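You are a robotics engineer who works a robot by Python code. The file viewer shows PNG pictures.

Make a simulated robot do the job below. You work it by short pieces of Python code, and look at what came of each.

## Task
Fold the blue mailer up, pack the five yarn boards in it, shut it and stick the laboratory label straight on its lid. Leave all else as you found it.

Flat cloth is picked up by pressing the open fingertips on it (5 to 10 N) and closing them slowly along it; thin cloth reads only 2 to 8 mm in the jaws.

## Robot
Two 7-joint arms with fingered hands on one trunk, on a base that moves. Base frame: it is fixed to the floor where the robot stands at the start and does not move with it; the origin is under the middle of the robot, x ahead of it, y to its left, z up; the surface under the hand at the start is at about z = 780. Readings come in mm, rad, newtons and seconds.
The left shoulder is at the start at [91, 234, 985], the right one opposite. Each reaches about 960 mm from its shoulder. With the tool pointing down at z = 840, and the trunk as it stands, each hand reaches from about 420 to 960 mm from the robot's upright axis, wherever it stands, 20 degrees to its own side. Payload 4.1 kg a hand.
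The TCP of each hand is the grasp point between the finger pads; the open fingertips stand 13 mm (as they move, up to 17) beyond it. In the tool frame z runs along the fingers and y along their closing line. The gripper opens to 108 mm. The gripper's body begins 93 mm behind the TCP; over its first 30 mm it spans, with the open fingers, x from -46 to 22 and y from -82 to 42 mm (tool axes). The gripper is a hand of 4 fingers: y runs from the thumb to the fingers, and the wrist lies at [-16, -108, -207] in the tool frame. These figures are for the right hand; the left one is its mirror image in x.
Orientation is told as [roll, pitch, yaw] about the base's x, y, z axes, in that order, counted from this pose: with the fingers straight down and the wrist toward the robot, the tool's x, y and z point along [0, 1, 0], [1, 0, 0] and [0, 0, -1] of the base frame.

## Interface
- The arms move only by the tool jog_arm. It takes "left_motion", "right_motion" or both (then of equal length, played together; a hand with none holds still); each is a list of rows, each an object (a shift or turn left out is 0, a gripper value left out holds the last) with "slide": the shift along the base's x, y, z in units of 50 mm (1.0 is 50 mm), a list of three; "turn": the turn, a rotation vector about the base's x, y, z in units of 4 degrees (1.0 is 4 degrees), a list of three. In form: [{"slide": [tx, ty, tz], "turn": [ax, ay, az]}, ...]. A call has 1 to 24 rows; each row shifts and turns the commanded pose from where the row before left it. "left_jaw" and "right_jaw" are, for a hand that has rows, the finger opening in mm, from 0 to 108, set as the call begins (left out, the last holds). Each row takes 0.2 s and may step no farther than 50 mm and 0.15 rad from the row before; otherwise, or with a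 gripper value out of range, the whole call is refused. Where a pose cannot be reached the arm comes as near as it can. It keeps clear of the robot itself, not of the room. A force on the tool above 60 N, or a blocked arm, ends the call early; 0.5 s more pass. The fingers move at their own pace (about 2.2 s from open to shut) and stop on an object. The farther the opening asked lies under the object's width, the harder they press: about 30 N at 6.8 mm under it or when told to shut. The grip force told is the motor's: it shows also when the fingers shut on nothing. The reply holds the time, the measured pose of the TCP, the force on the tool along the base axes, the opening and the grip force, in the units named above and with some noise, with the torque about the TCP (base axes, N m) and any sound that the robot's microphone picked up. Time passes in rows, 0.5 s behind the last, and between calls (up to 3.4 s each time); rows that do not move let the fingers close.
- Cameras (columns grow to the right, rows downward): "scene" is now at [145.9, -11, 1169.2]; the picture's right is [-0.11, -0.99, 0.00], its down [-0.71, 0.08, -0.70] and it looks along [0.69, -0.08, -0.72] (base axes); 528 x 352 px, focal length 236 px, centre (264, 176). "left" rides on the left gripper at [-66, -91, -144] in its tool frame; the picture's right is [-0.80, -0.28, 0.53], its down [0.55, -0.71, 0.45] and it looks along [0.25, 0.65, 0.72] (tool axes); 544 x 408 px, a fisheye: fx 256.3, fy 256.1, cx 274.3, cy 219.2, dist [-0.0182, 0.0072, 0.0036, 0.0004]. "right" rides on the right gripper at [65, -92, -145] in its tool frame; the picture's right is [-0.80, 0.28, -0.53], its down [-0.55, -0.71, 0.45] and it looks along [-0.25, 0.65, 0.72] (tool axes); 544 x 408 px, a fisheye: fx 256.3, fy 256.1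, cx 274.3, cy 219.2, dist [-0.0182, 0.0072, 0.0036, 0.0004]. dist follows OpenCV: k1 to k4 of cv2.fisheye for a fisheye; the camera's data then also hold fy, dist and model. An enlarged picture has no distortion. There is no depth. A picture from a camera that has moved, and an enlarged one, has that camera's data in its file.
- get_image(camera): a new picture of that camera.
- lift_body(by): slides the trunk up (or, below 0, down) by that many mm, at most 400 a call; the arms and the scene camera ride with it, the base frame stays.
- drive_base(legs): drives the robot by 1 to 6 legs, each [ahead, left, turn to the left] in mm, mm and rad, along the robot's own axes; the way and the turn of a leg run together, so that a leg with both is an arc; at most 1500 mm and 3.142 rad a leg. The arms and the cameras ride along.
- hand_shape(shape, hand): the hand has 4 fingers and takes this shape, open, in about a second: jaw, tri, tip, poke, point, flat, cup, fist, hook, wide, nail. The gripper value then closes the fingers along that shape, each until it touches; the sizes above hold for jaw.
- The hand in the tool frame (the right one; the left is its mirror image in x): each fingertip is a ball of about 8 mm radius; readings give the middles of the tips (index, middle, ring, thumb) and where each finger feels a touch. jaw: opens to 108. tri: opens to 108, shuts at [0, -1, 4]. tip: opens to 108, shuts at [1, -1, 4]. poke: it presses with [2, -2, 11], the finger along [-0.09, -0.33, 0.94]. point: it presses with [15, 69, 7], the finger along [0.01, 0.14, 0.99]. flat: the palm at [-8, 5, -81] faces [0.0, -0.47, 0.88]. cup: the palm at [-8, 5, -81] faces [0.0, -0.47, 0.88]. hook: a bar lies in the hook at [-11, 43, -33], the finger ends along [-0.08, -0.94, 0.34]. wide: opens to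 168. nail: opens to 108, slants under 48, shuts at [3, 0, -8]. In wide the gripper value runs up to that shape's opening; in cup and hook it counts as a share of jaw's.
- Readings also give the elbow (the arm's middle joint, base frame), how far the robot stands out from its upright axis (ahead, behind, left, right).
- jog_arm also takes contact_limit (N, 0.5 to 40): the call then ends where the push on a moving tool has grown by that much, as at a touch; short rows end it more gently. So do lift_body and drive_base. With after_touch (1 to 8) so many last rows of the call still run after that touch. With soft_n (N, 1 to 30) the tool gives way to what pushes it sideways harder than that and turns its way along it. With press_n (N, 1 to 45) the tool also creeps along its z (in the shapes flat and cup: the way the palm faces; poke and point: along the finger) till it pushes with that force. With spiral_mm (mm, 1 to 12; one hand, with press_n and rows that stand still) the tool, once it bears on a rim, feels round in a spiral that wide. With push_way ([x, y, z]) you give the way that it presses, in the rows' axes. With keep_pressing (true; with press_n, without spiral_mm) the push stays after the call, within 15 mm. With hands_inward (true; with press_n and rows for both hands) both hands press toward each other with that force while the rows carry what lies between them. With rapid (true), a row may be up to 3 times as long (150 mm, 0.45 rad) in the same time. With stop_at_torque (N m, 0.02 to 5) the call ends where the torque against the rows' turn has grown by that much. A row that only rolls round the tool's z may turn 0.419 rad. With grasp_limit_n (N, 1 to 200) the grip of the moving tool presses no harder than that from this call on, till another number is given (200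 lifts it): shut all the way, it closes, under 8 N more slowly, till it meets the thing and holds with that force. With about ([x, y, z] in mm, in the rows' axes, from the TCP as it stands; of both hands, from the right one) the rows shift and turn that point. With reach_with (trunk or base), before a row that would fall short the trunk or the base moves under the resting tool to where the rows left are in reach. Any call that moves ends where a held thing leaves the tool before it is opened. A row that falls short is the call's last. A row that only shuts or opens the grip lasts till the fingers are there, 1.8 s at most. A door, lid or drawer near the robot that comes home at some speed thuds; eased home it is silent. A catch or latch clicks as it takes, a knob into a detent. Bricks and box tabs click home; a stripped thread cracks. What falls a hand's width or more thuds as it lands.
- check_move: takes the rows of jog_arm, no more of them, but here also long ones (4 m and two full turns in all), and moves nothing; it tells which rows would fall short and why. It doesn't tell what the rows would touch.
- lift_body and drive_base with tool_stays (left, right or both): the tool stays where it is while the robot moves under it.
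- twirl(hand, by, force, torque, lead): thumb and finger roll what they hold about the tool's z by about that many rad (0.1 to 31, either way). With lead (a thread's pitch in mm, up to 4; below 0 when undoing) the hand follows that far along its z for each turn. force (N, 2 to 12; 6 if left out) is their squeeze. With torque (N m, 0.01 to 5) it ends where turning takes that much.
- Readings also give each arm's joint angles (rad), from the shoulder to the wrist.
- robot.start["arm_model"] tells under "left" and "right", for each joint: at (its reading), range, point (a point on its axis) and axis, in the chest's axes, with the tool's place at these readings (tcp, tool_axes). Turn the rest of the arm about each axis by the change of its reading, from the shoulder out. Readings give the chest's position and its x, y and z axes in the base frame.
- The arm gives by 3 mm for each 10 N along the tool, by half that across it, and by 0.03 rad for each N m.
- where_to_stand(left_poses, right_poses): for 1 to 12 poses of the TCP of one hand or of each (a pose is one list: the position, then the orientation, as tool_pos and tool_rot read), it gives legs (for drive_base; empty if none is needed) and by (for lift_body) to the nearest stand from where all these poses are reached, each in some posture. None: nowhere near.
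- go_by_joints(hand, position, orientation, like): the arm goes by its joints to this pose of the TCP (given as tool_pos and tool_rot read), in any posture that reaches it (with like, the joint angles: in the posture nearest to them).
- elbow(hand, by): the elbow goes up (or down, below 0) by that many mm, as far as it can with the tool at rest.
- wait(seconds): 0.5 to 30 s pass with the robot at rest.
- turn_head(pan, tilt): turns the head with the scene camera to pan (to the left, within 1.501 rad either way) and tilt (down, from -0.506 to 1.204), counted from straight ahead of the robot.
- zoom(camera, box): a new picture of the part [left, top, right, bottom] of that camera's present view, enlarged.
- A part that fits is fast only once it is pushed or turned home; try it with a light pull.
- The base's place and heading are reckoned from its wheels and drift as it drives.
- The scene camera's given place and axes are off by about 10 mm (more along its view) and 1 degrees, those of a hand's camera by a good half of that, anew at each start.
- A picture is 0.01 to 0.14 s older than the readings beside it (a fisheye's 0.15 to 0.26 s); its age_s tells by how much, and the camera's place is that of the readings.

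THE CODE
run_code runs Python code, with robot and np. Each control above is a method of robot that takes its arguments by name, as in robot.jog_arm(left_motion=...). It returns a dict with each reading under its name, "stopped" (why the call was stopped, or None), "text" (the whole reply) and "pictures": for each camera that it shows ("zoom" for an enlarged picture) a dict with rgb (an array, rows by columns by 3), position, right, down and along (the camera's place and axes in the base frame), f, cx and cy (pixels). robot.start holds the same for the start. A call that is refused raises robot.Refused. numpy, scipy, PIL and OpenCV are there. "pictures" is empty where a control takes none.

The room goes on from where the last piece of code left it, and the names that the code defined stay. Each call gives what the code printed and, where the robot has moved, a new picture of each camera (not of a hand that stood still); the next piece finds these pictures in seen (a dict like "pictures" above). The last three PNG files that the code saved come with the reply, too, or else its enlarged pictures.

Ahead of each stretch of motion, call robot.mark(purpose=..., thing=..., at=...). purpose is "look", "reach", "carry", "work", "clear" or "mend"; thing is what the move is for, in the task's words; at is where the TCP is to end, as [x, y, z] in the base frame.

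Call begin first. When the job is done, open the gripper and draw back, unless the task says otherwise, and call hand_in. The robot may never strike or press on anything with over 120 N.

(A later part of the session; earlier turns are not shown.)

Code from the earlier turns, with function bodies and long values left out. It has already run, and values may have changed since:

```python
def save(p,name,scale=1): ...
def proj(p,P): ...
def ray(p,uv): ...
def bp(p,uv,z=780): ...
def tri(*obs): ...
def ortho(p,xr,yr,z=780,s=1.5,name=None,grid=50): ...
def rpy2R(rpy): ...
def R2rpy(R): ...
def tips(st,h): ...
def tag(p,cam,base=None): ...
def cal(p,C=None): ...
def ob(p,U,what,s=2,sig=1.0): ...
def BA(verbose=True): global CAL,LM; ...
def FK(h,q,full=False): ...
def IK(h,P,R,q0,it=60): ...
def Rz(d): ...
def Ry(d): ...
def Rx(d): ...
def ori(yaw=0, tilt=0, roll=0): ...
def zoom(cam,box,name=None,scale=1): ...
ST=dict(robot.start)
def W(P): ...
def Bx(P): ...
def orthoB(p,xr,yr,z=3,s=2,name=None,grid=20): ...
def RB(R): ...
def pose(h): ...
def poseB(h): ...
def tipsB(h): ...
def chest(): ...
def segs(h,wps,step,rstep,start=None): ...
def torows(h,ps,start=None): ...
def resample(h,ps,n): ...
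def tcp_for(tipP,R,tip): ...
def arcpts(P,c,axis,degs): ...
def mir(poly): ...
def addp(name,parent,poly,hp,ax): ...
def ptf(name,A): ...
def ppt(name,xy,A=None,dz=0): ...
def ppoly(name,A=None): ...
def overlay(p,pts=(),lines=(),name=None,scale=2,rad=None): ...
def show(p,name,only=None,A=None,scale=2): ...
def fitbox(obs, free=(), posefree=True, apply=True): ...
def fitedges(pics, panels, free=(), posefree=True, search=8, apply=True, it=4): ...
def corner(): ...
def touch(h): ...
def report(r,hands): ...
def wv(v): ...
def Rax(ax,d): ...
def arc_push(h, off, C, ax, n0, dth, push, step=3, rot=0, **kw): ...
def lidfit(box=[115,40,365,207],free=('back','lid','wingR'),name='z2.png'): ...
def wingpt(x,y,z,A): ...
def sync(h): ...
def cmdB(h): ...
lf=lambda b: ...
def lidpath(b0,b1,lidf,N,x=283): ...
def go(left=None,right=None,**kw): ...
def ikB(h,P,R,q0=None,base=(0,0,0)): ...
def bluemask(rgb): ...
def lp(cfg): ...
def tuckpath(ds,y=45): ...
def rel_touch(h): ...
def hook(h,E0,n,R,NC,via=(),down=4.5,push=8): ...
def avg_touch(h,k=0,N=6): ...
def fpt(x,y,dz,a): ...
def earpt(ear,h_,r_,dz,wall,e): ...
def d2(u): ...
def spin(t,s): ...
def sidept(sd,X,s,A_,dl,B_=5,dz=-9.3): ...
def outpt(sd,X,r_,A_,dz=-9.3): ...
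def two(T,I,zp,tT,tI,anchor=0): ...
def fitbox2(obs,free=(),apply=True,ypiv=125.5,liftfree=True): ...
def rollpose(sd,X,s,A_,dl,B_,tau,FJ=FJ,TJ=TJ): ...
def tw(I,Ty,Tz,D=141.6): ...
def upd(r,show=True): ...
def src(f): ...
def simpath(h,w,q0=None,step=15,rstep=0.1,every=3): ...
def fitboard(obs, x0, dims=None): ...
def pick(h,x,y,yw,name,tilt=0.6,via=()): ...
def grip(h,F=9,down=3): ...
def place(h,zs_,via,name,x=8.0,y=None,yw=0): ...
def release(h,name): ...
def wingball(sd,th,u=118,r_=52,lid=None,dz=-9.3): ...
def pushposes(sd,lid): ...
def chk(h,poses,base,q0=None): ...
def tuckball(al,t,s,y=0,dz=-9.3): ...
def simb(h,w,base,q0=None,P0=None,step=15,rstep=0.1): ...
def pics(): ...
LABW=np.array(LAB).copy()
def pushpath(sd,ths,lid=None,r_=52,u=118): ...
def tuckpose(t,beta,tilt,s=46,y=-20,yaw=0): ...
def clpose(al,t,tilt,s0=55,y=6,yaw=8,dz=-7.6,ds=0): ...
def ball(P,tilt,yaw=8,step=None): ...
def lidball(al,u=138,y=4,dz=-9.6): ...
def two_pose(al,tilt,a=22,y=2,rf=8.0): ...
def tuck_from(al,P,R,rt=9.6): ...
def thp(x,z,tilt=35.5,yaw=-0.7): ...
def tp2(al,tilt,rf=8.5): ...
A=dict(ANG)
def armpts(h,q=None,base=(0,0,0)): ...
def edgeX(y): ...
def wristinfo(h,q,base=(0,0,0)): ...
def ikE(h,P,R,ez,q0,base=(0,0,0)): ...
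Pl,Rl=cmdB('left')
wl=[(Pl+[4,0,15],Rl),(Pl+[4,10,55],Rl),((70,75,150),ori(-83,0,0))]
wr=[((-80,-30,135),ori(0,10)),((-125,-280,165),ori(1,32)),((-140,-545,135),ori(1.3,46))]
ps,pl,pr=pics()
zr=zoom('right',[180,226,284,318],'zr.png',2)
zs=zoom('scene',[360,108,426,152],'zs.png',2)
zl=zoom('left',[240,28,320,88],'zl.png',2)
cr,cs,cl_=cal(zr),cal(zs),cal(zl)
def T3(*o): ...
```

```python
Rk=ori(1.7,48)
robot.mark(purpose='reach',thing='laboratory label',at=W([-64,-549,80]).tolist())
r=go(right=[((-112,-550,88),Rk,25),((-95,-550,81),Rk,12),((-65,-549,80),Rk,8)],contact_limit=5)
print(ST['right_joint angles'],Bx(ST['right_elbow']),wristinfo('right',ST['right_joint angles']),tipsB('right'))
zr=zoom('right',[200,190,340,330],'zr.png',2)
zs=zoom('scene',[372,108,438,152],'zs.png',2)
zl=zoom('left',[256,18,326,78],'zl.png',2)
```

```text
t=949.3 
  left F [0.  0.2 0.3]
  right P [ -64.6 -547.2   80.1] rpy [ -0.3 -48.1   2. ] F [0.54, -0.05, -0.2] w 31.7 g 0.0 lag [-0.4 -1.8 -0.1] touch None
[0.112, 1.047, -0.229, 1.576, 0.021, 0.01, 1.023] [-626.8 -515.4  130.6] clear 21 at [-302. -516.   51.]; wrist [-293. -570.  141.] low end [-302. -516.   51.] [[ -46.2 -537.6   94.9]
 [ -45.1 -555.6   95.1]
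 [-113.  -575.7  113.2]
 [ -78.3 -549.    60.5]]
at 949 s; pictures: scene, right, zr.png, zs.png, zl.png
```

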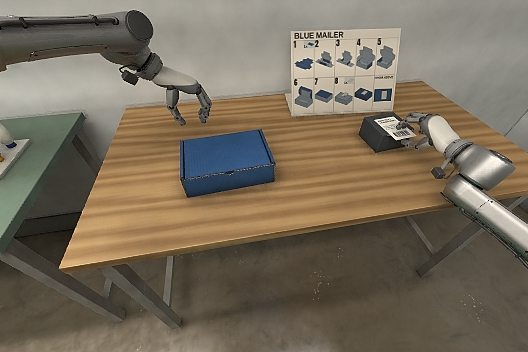

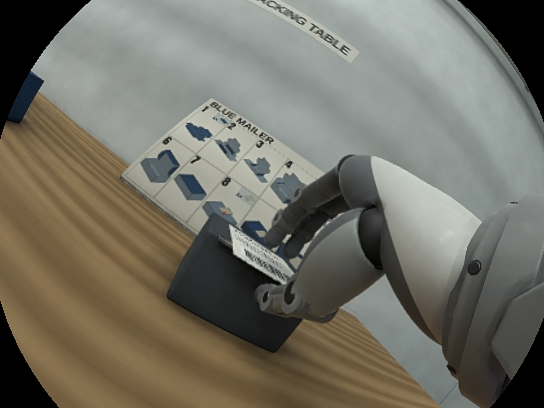

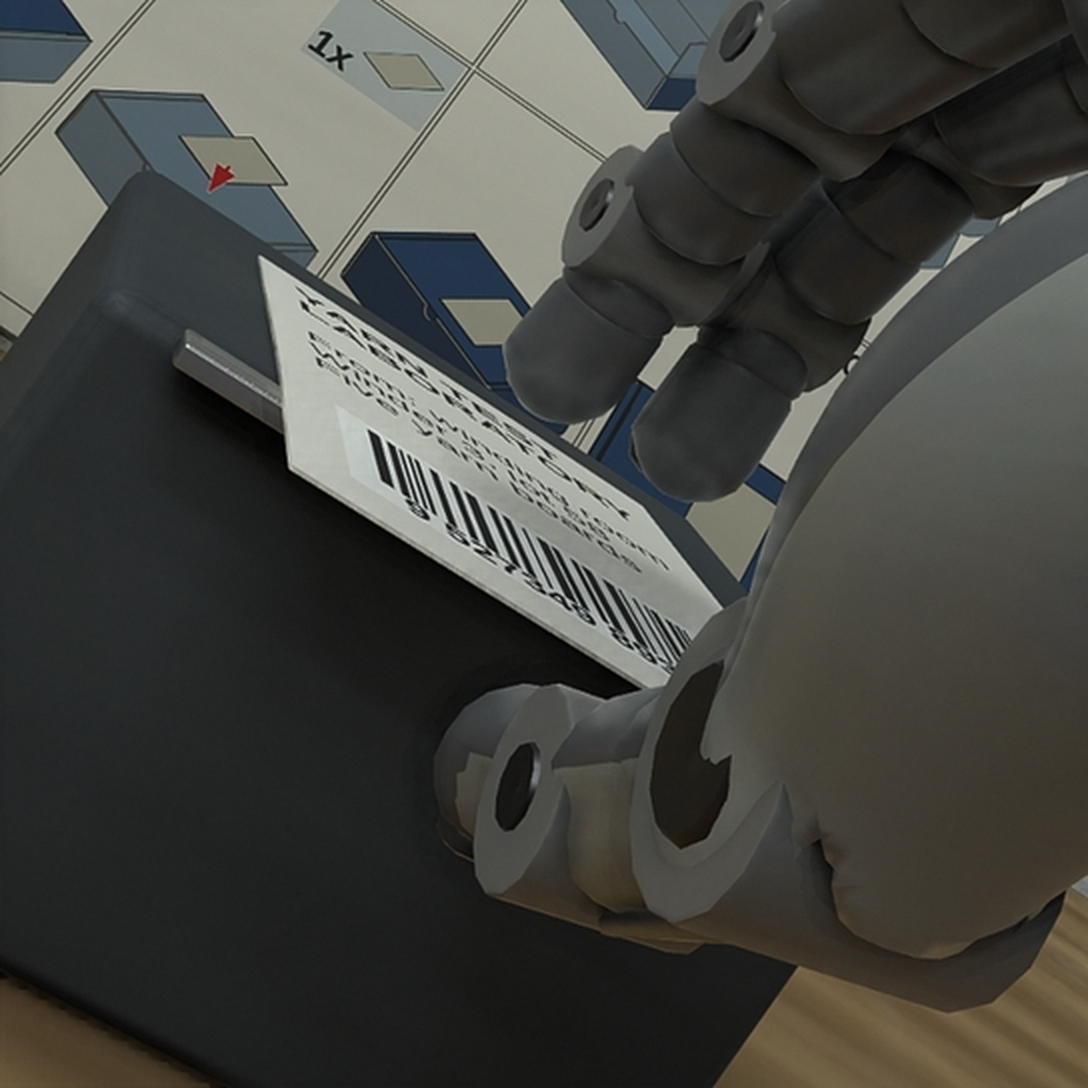

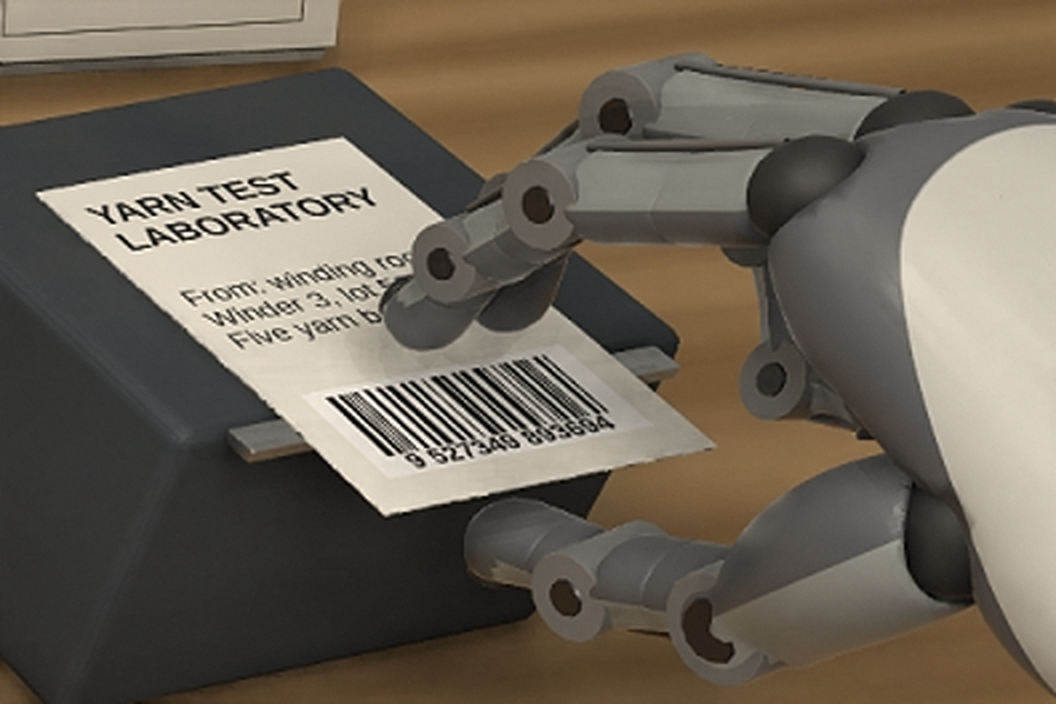

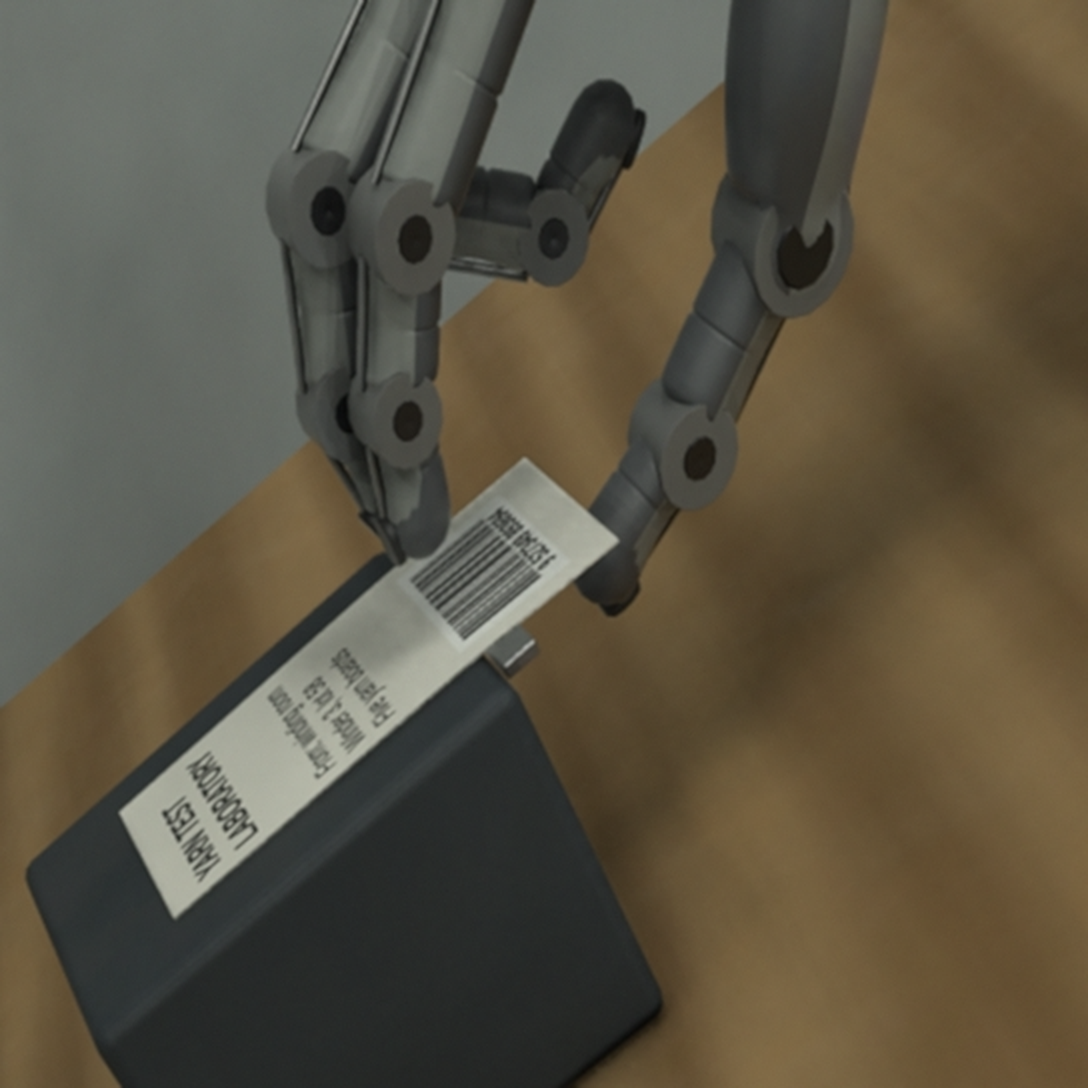

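```python
r=go(right=[((-64,-549.5,82),Rk,1),((-63.5,-549.5,84.5),Rk,1.3)],right_jaw=0,grasp_limit_n=10,hold=4)
print(ST['right_fingertips'],tipsB('right'))
zr=zoom('right',[200,190,340,330],'zr.png',2)
zs=zoom('scene',[366,104,432,148],'zs.png',2)
zl=zoom('left',[256,18,326,78],'zl.png',2)
```

```text
t=952.6 
  left F [-0.1 -0.   0.2]
  right P [ -63.9 -548.4   88.3] rpy [ -0.2 -48.5   2. ] F [0.42, 0.87, 3.42] w 0.3 g 9.8 lag [ 0.4 -1.1 -3.8] touch [[-60.1, -537.9, 84.5], [-57.7, -555.5, 83.4], None, [-68.9, -547.9, 86.4]]
[[10.7, 4.0, 4.7], [-9.4, 3.8, 2.8], [-26.5, -4.1, -71.0], [0.8, -9.1, 1.6]] [[ -58.1 -537.5   88.2]
 [ -59.  -557.7   89.3]
 [-119.  -576.6  132.3]
 [ -68.8 -547.8   80.4]]
at 953 s; pictures: scene, right, zr.png, zs.png, zl.png
```

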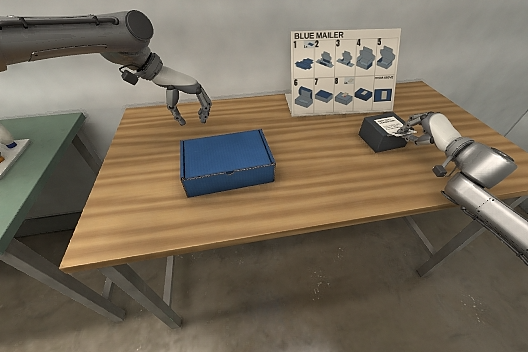

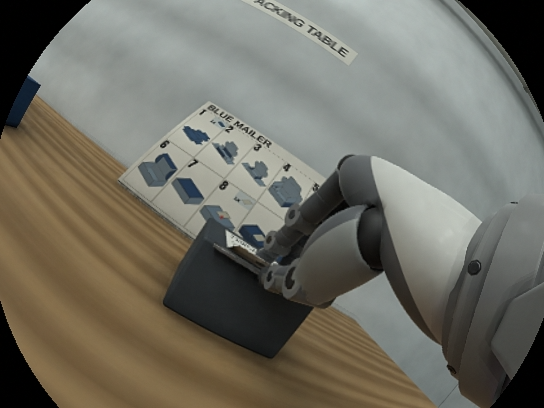

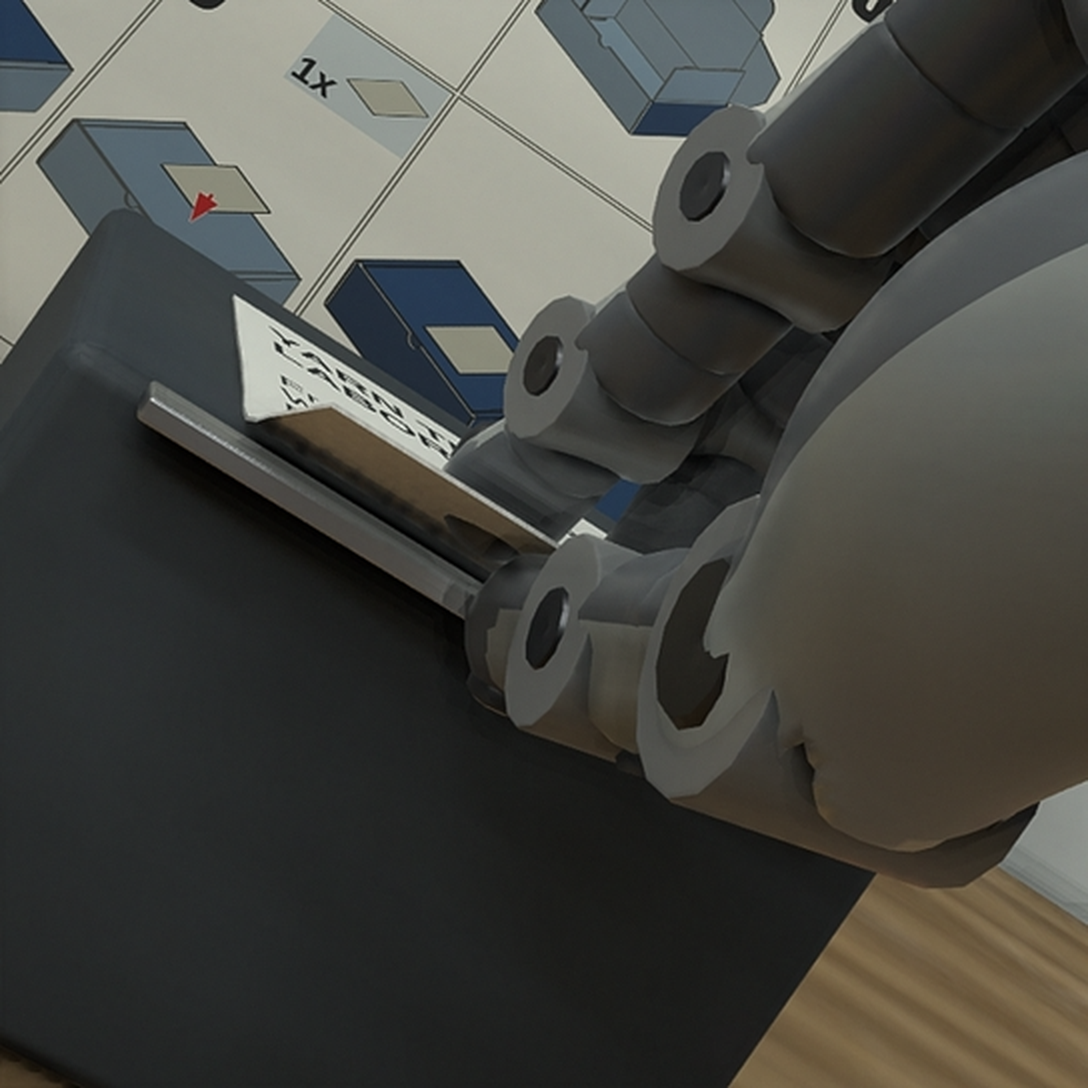

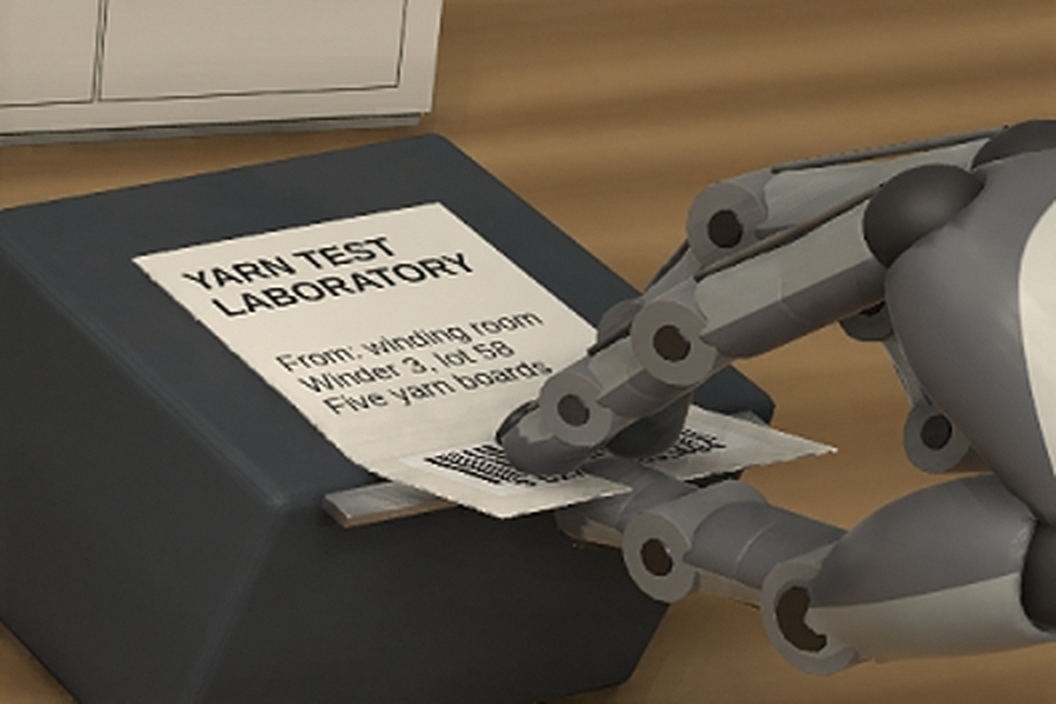

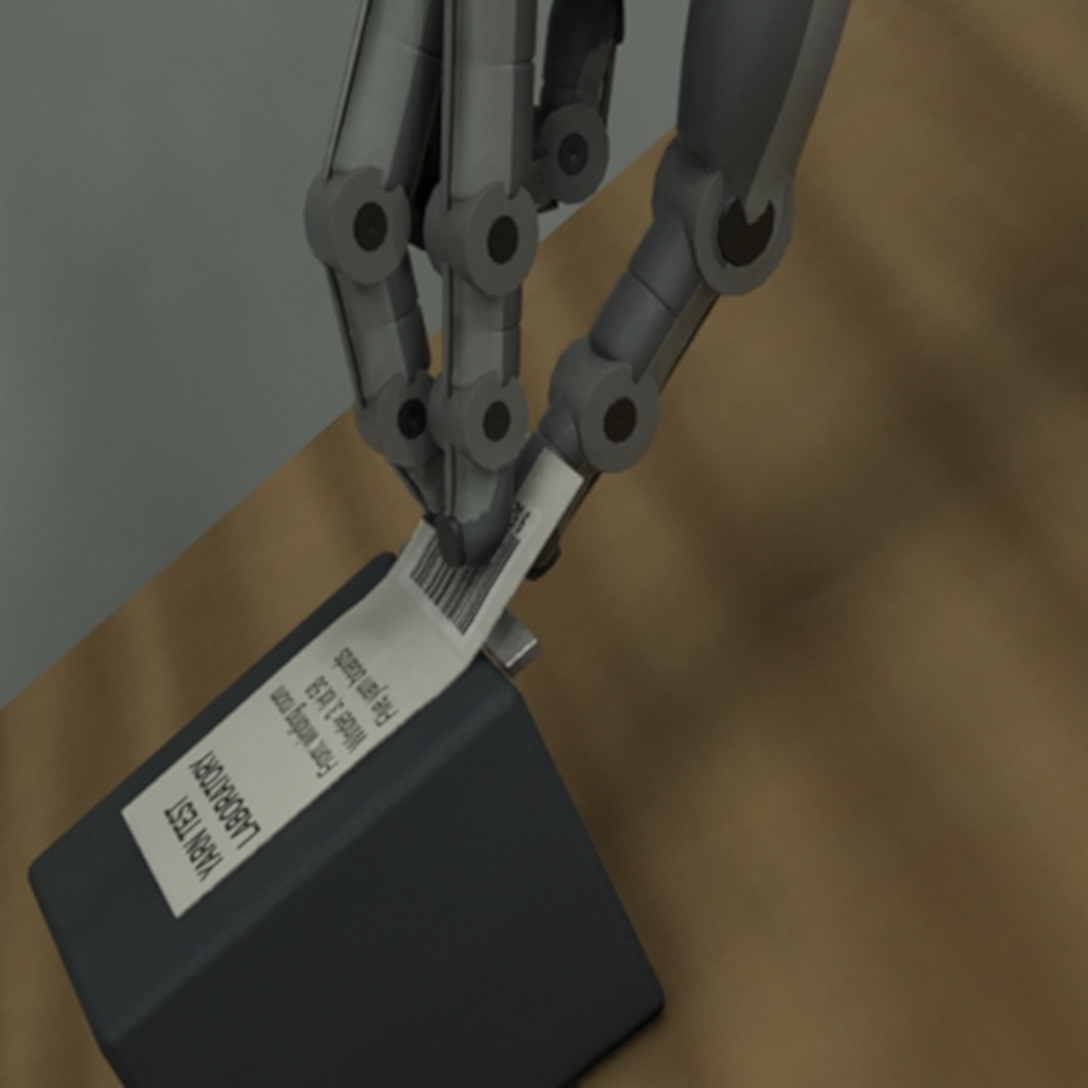

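```python
robot.mark(purpose='carry',thing='laboratory label',at=W([-30,-17,130]).tolist())
r=go(right=[((-63,-549.5,92),Rk,4),((-58,-549.3,108),Rk,5),((-50,-549,124),Rk,5)],contact_limit=7)
print(ST['right_fingertips'],ST['right_joint angles'],wristinfo('right',ST['right_joint angles']))
zr=zoom('right',[190,200,330,340],'zr.png',2)
zs=zoom('scene',[356,94,434,146],'zs.png',2)
zl=zoom('left',[246,12,326,78],'zl.png',2)
```

```text
t=955.1 
  left F [-0.6 -0.4  0.5]
  right P [ -50.3 -548.   124.7] rpy [ -0.2 -48.2   1.9] F [-0.75, -0.64, 0.2] w 0.0 g 9.6 lag [ 0.3 -1.  -0.7] touch [[-49.0, -538.6, 120.3], [-49.0, -558.1, 122.1], None, [-50.3, -547.4, 120.2]]
[[10.3, 2.3, 4.0], [-10.4, 4.2, 3.5], [-26.5, -4.1, -71.0], [0.8, -9.1, 1.6]] [0.173, 1.131, -0.267, 1.604, 0.066, -0.037, 1.07] clear 59 at [-288. -520.   93.]; wrist [-279. -570.  185.] low end [-288. -520.   93.]
at 955 s; pictures: scene, right, zr.png, zs.png, zl.png
```

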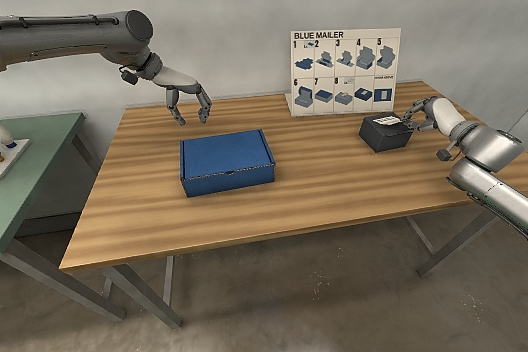

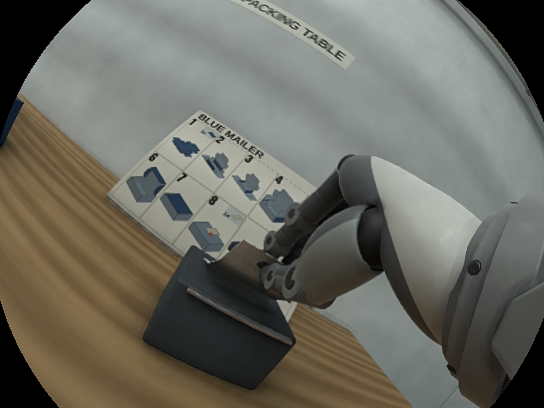

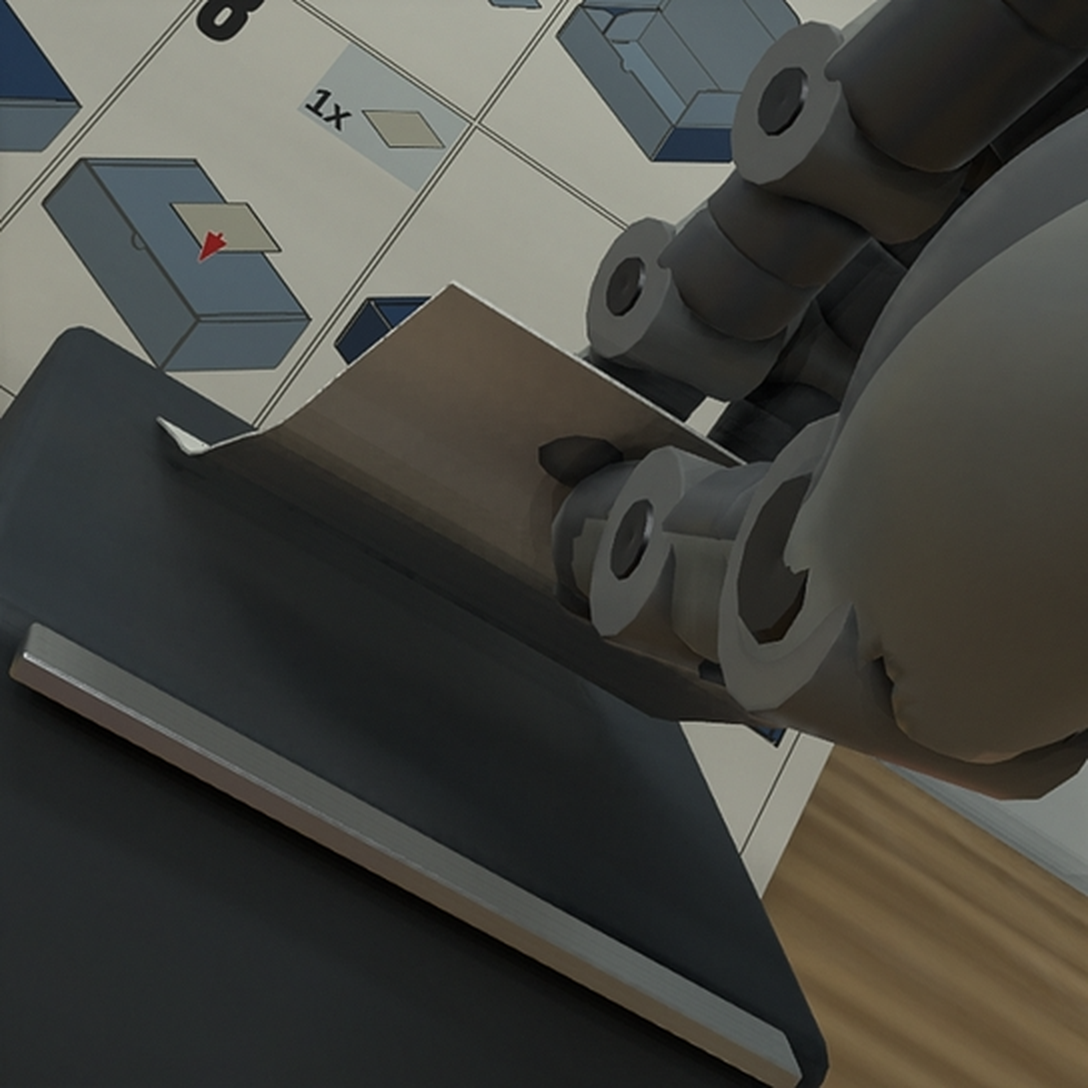

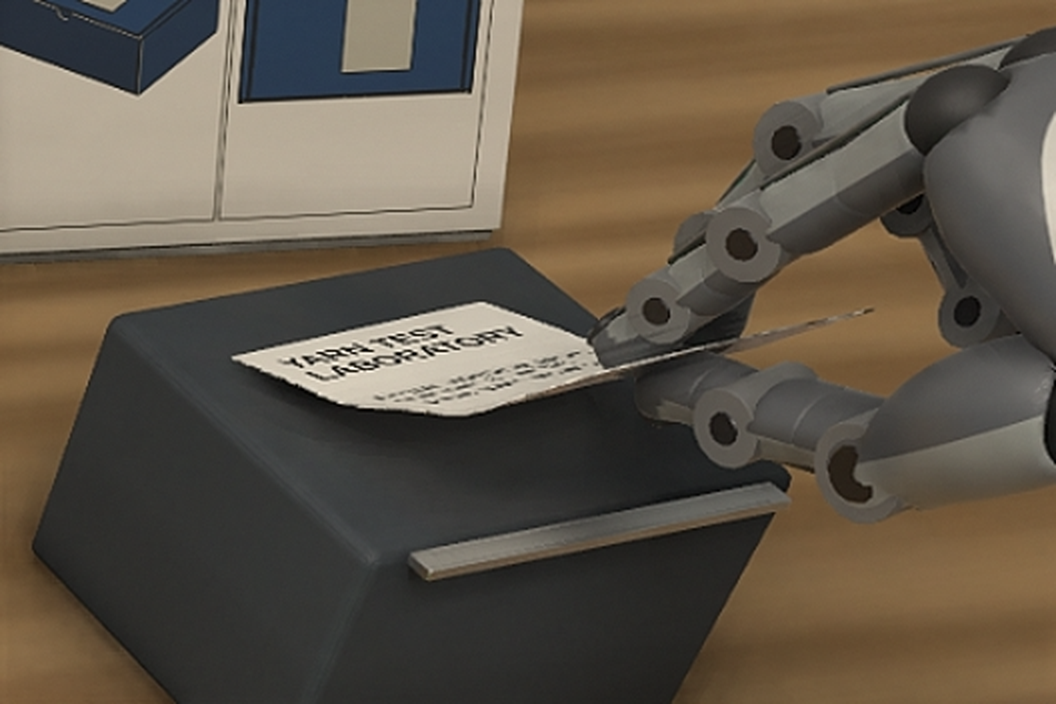

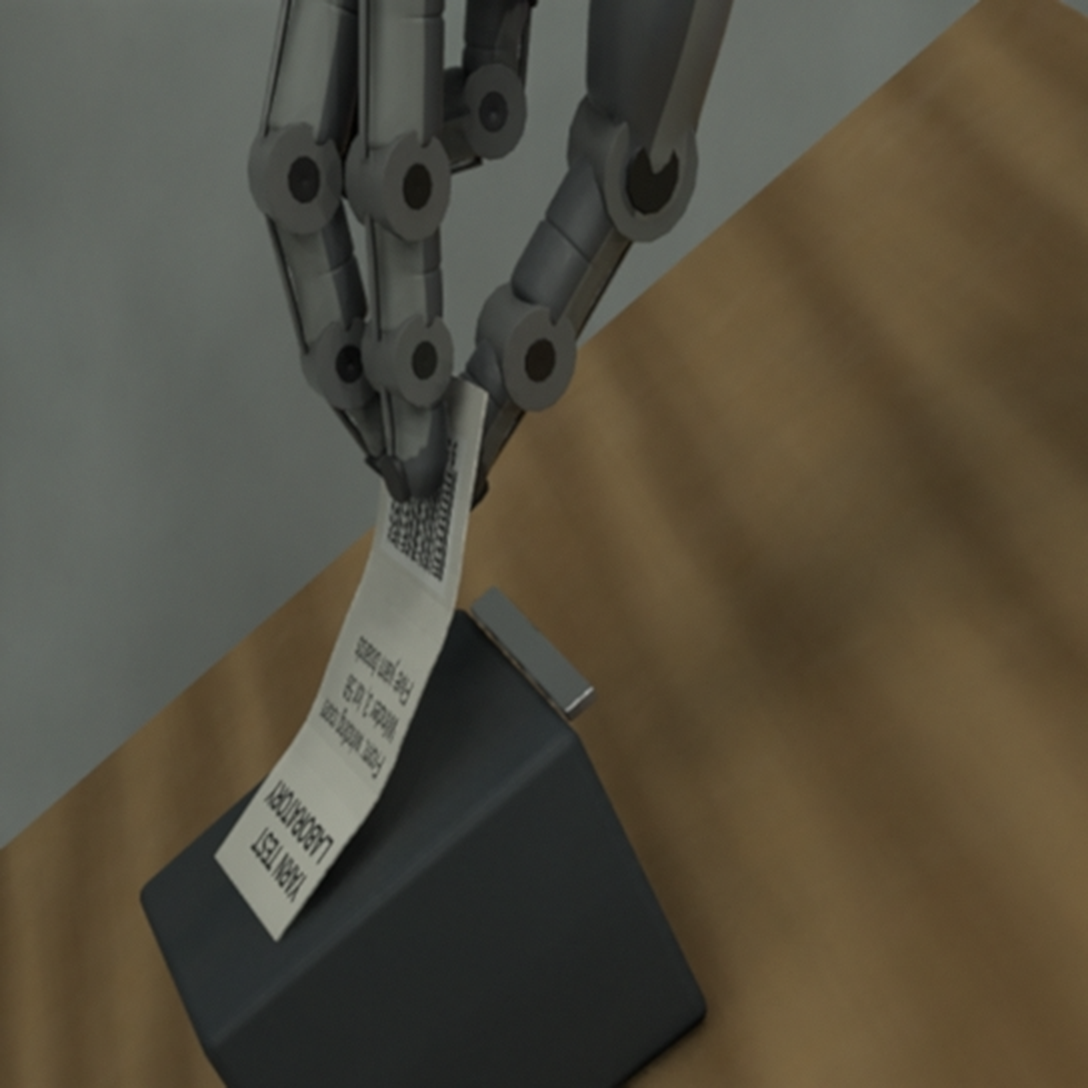

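```python
r=go(right=[((-43,-549,142),Rk,6),((-40,-549,160),Rk,6),((-42,-545,182),Rk,10)],contact_limit=7)
print(ST['right_fingertips'],ST['right_joint angles'])
zr=zoom('right',[190,200,330,340],'zr.png',2)
zs=zoom('scene',[356,84,446,144],'zs.png',2)
zl=zoom('left',[236,2,326,82],'zl.png',2)
```

```text
t=958.1 
  left F [ 0.   0.2 -1.1]
  right P [ -41.6 -544.5  182.8] rpy [ -0.2 -48.2   1.9] F [0.28, -0.23, -0.2] w 0.0 g 9.5 lag [-0.4 -0.5 -0.8] touch [[-41.0, -535.7, 177.7], [-40.6, -554.7, 179.4], None, [-41.5, -543.8, 178.7]]
[[9.0, 2.2, 3.8], [-9.8, 2.6, 3.5], [-26.5, -4.1, -71.0], [0.8, -9.1, 1.6]] [0.236, 1.248, -0.304, 1.662, 0.131, -0.098, 1.129]
at 958 s; pictures: scene, right, zr.png, zs.png, zl.png
```

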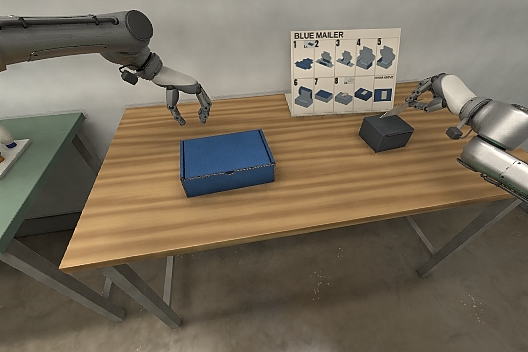

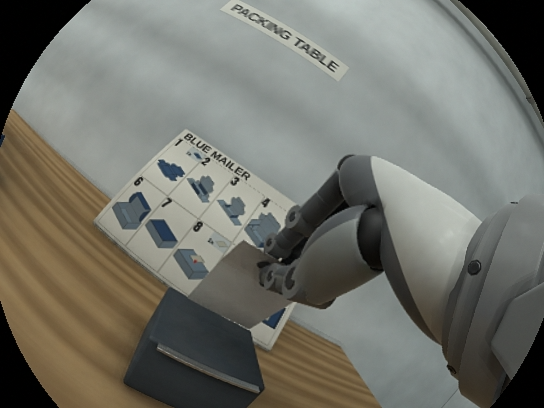

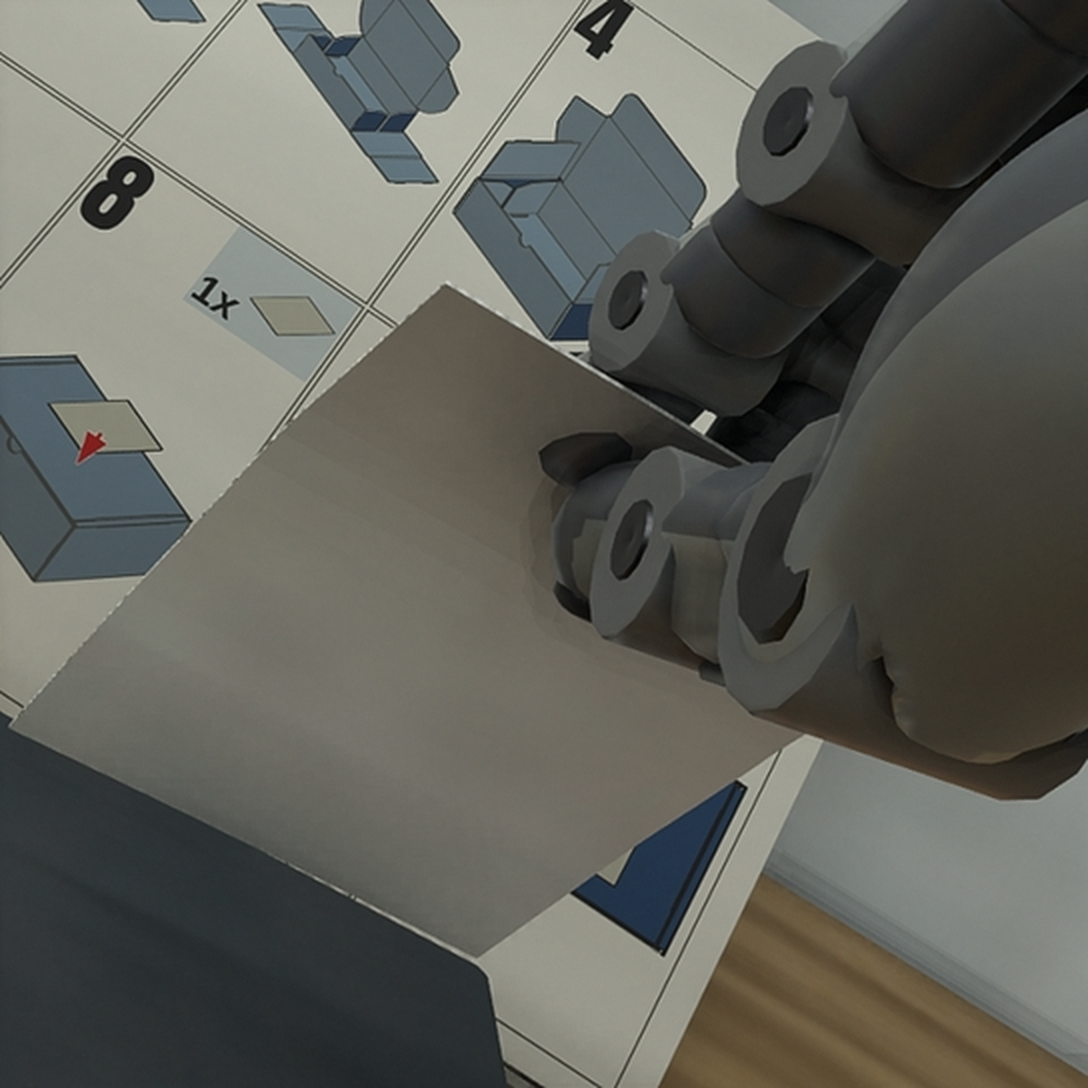

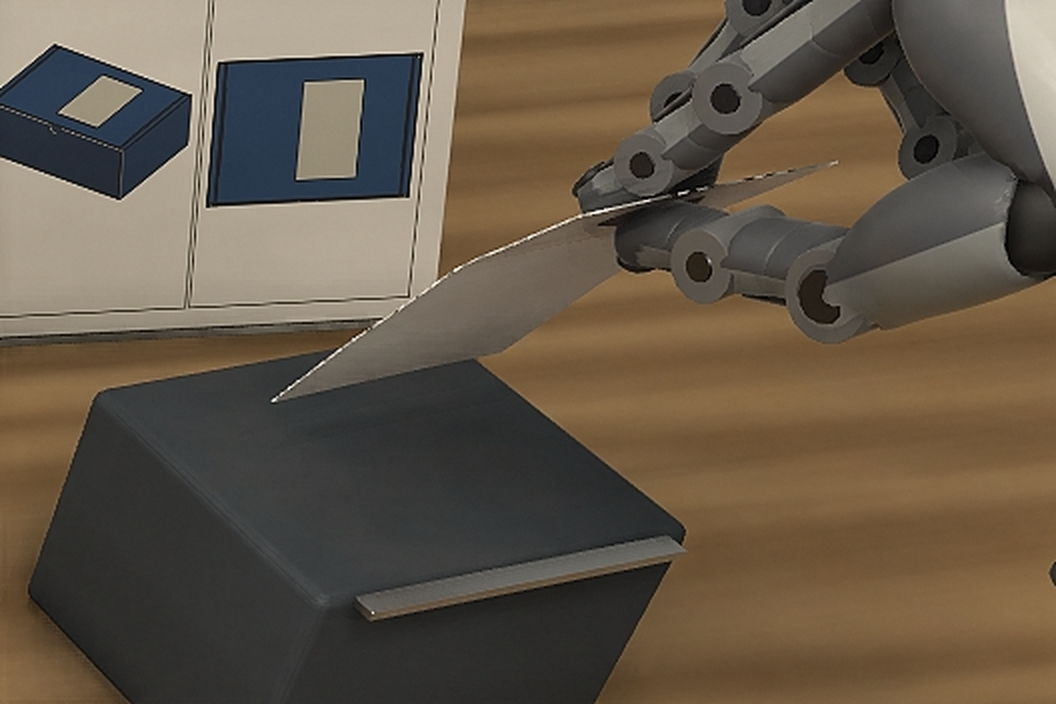

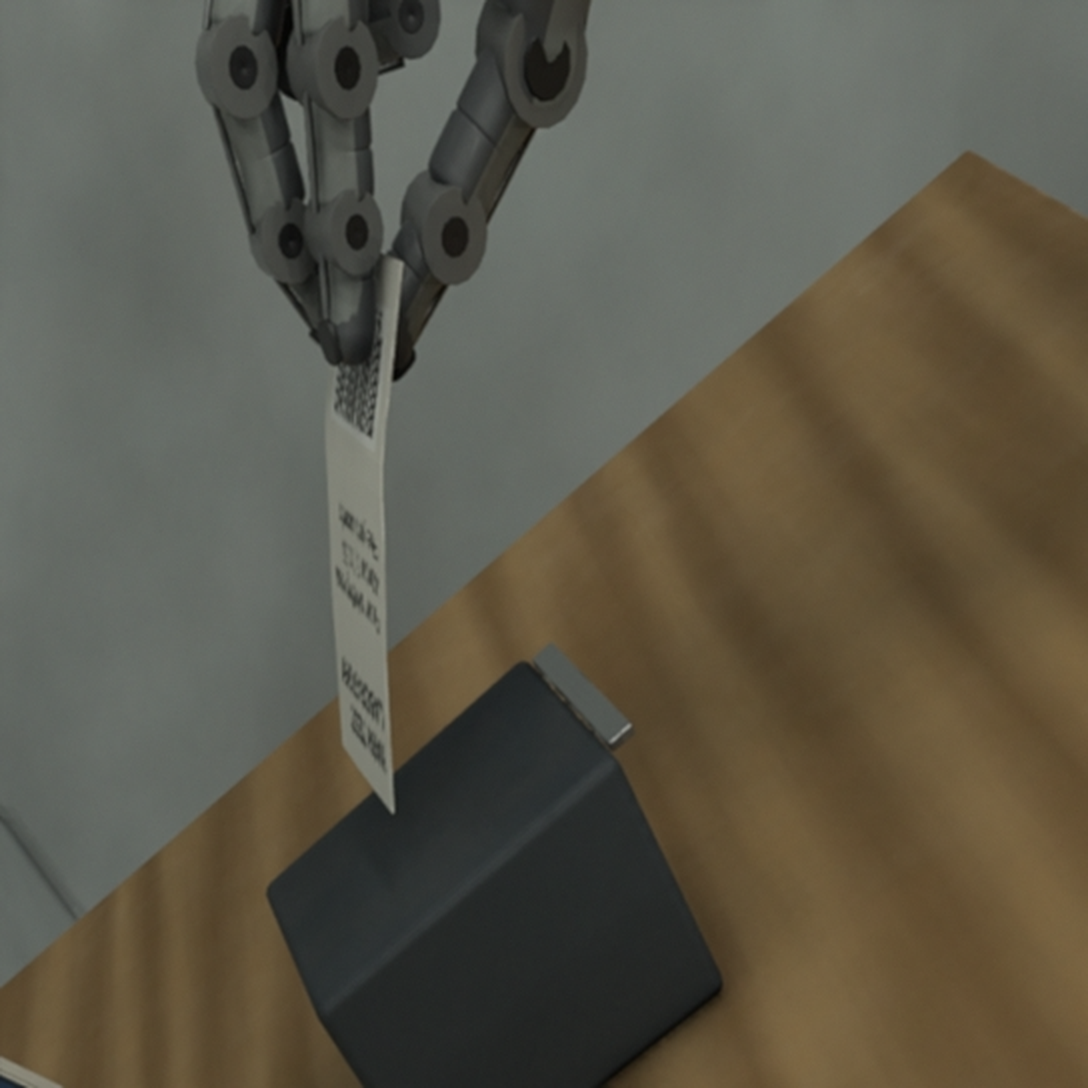

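```python
Rp=ori(0,48)
w=[((-40,-520,186),Rk,12),((-22,-60,188),Rp,32),((-20,-17.5,186),Rp,14)]
go(right=w,check=True)
r=go(right=w,hold=2)
print(ST['right_joint angles'],Bx(ST['right_elbow']),wristinfo('right',ST['right_joint angles']))
ps,pl,pr=pics()
save(ps,'s.png',2); save(pl,'l.png',2); save(pr,'r.png',2)
```

```text
22 rows: every row is in reach
right fingertips at the last pose, as now bent (base frame): [[601.0, 203.0, 965.0], [595.0, 185.0, 967.0], [533.0, 186.0, 1011.0], [590.0, 198.0, 958.0]]
t=964.1 
  left F [ 0.1 -0.1 -0.1]
  right P [-20.6 -19.6 185.3] rpy [ -0.1 -48.1   0.4] F [-0.06, 0.18, 0.0] w 0.0 g 10.0 lag [0.6 2.1 0.7] touch [[-18.5, -8.4, 179.2], [-19.5, -30.0, 182.1], None, [-20.4, -19.0, 181.6]]
[0.761, 0.374, -0.927, 1.998, -0.457, -1.332, 1.14] [-368.8 -298.9   79.3] clear 59 at [-367. -301.   80.]; wrist [-249.  -36.  248.] low end [-257.    8.  152.]
at 964 s; pictures: scene, right, s.png, l.png, r.png
```

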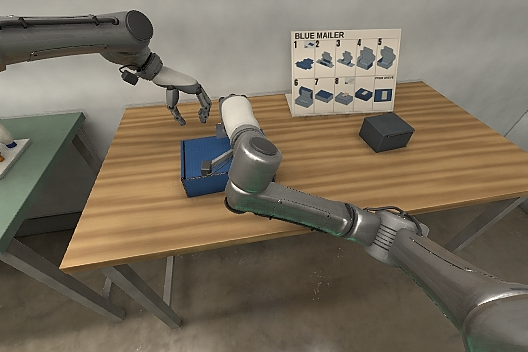

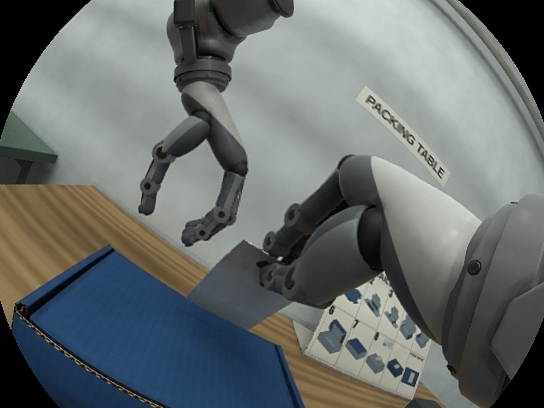

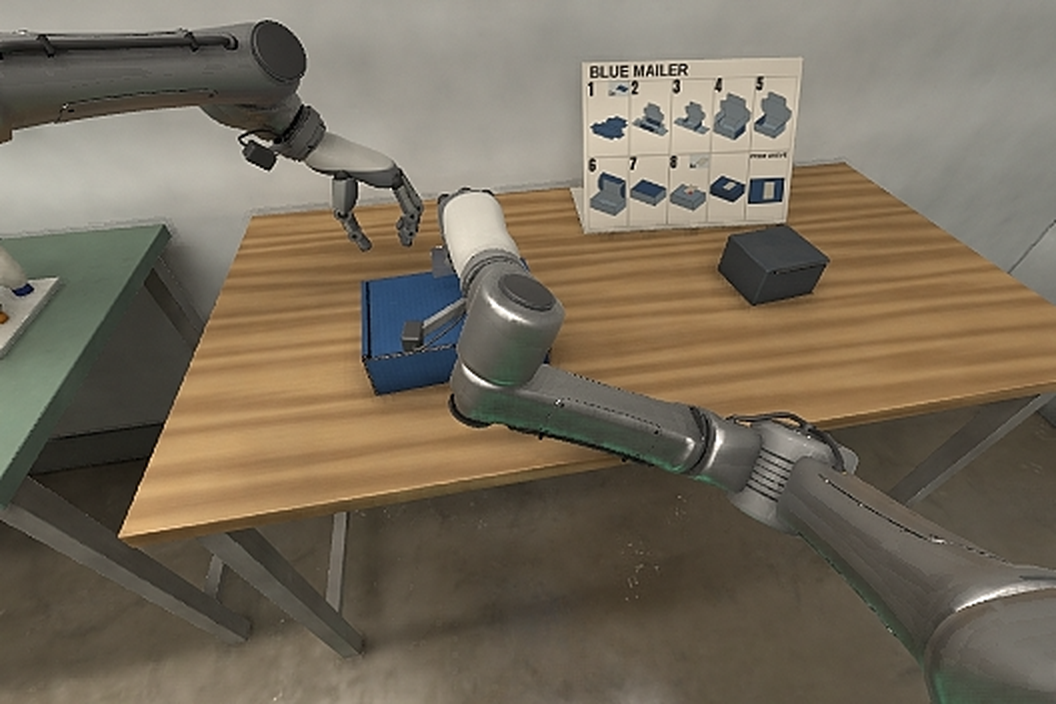

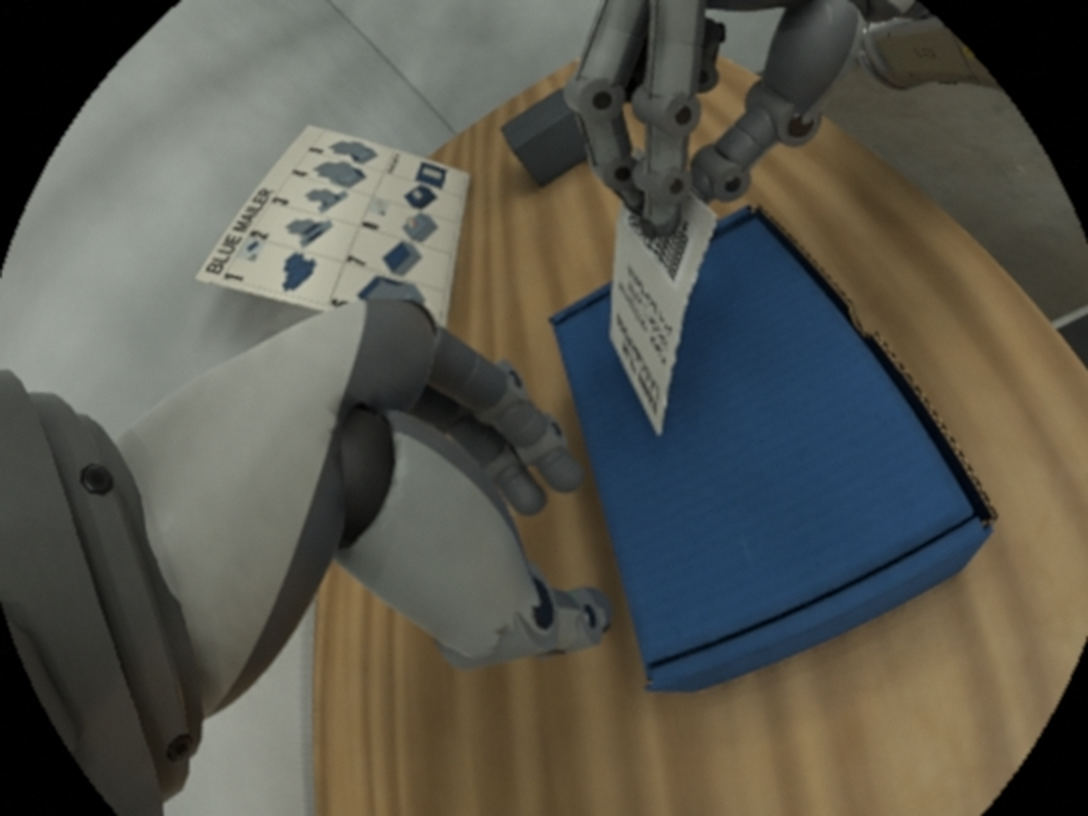

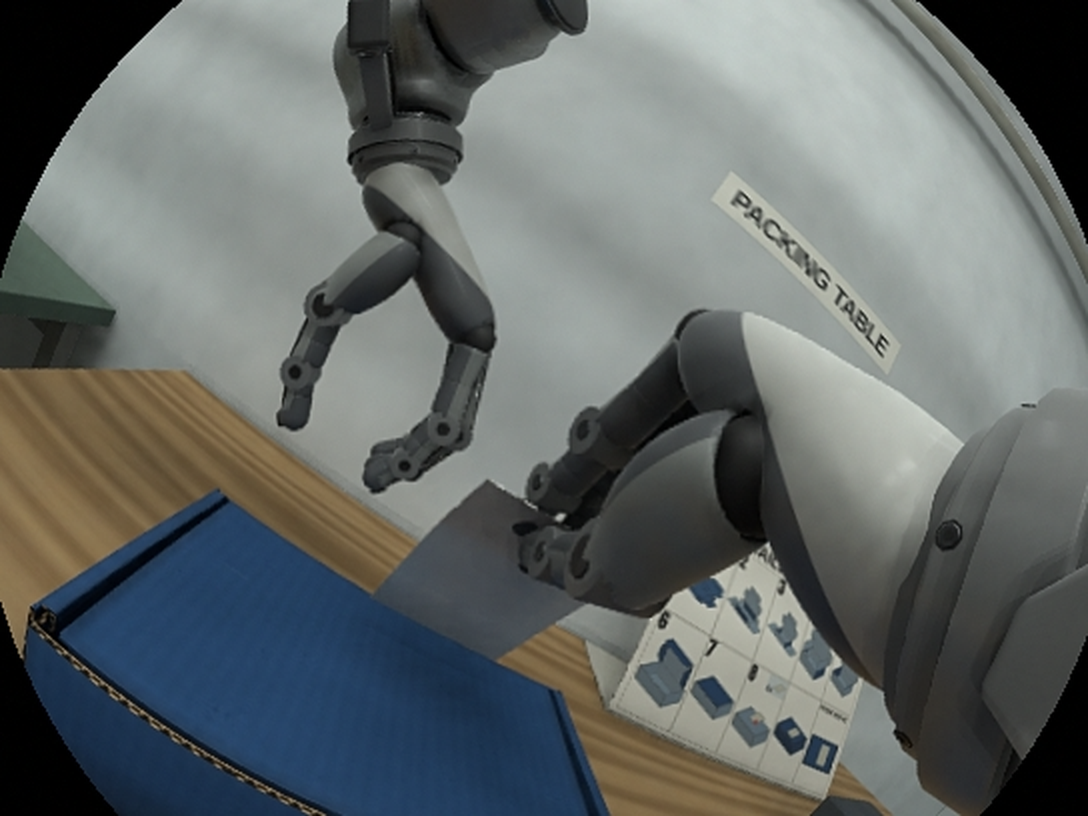

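```python
zl1=zoom('left',[265,90,400,225],'a.png',2)
zl2=zoom('left',[310,190,510,390],'b.png',2)
zr1=zoom('right',[170,225,300,355],'c.png',2)
```

```text
at 964 s; pictures: a.png, b.png, c.png
```

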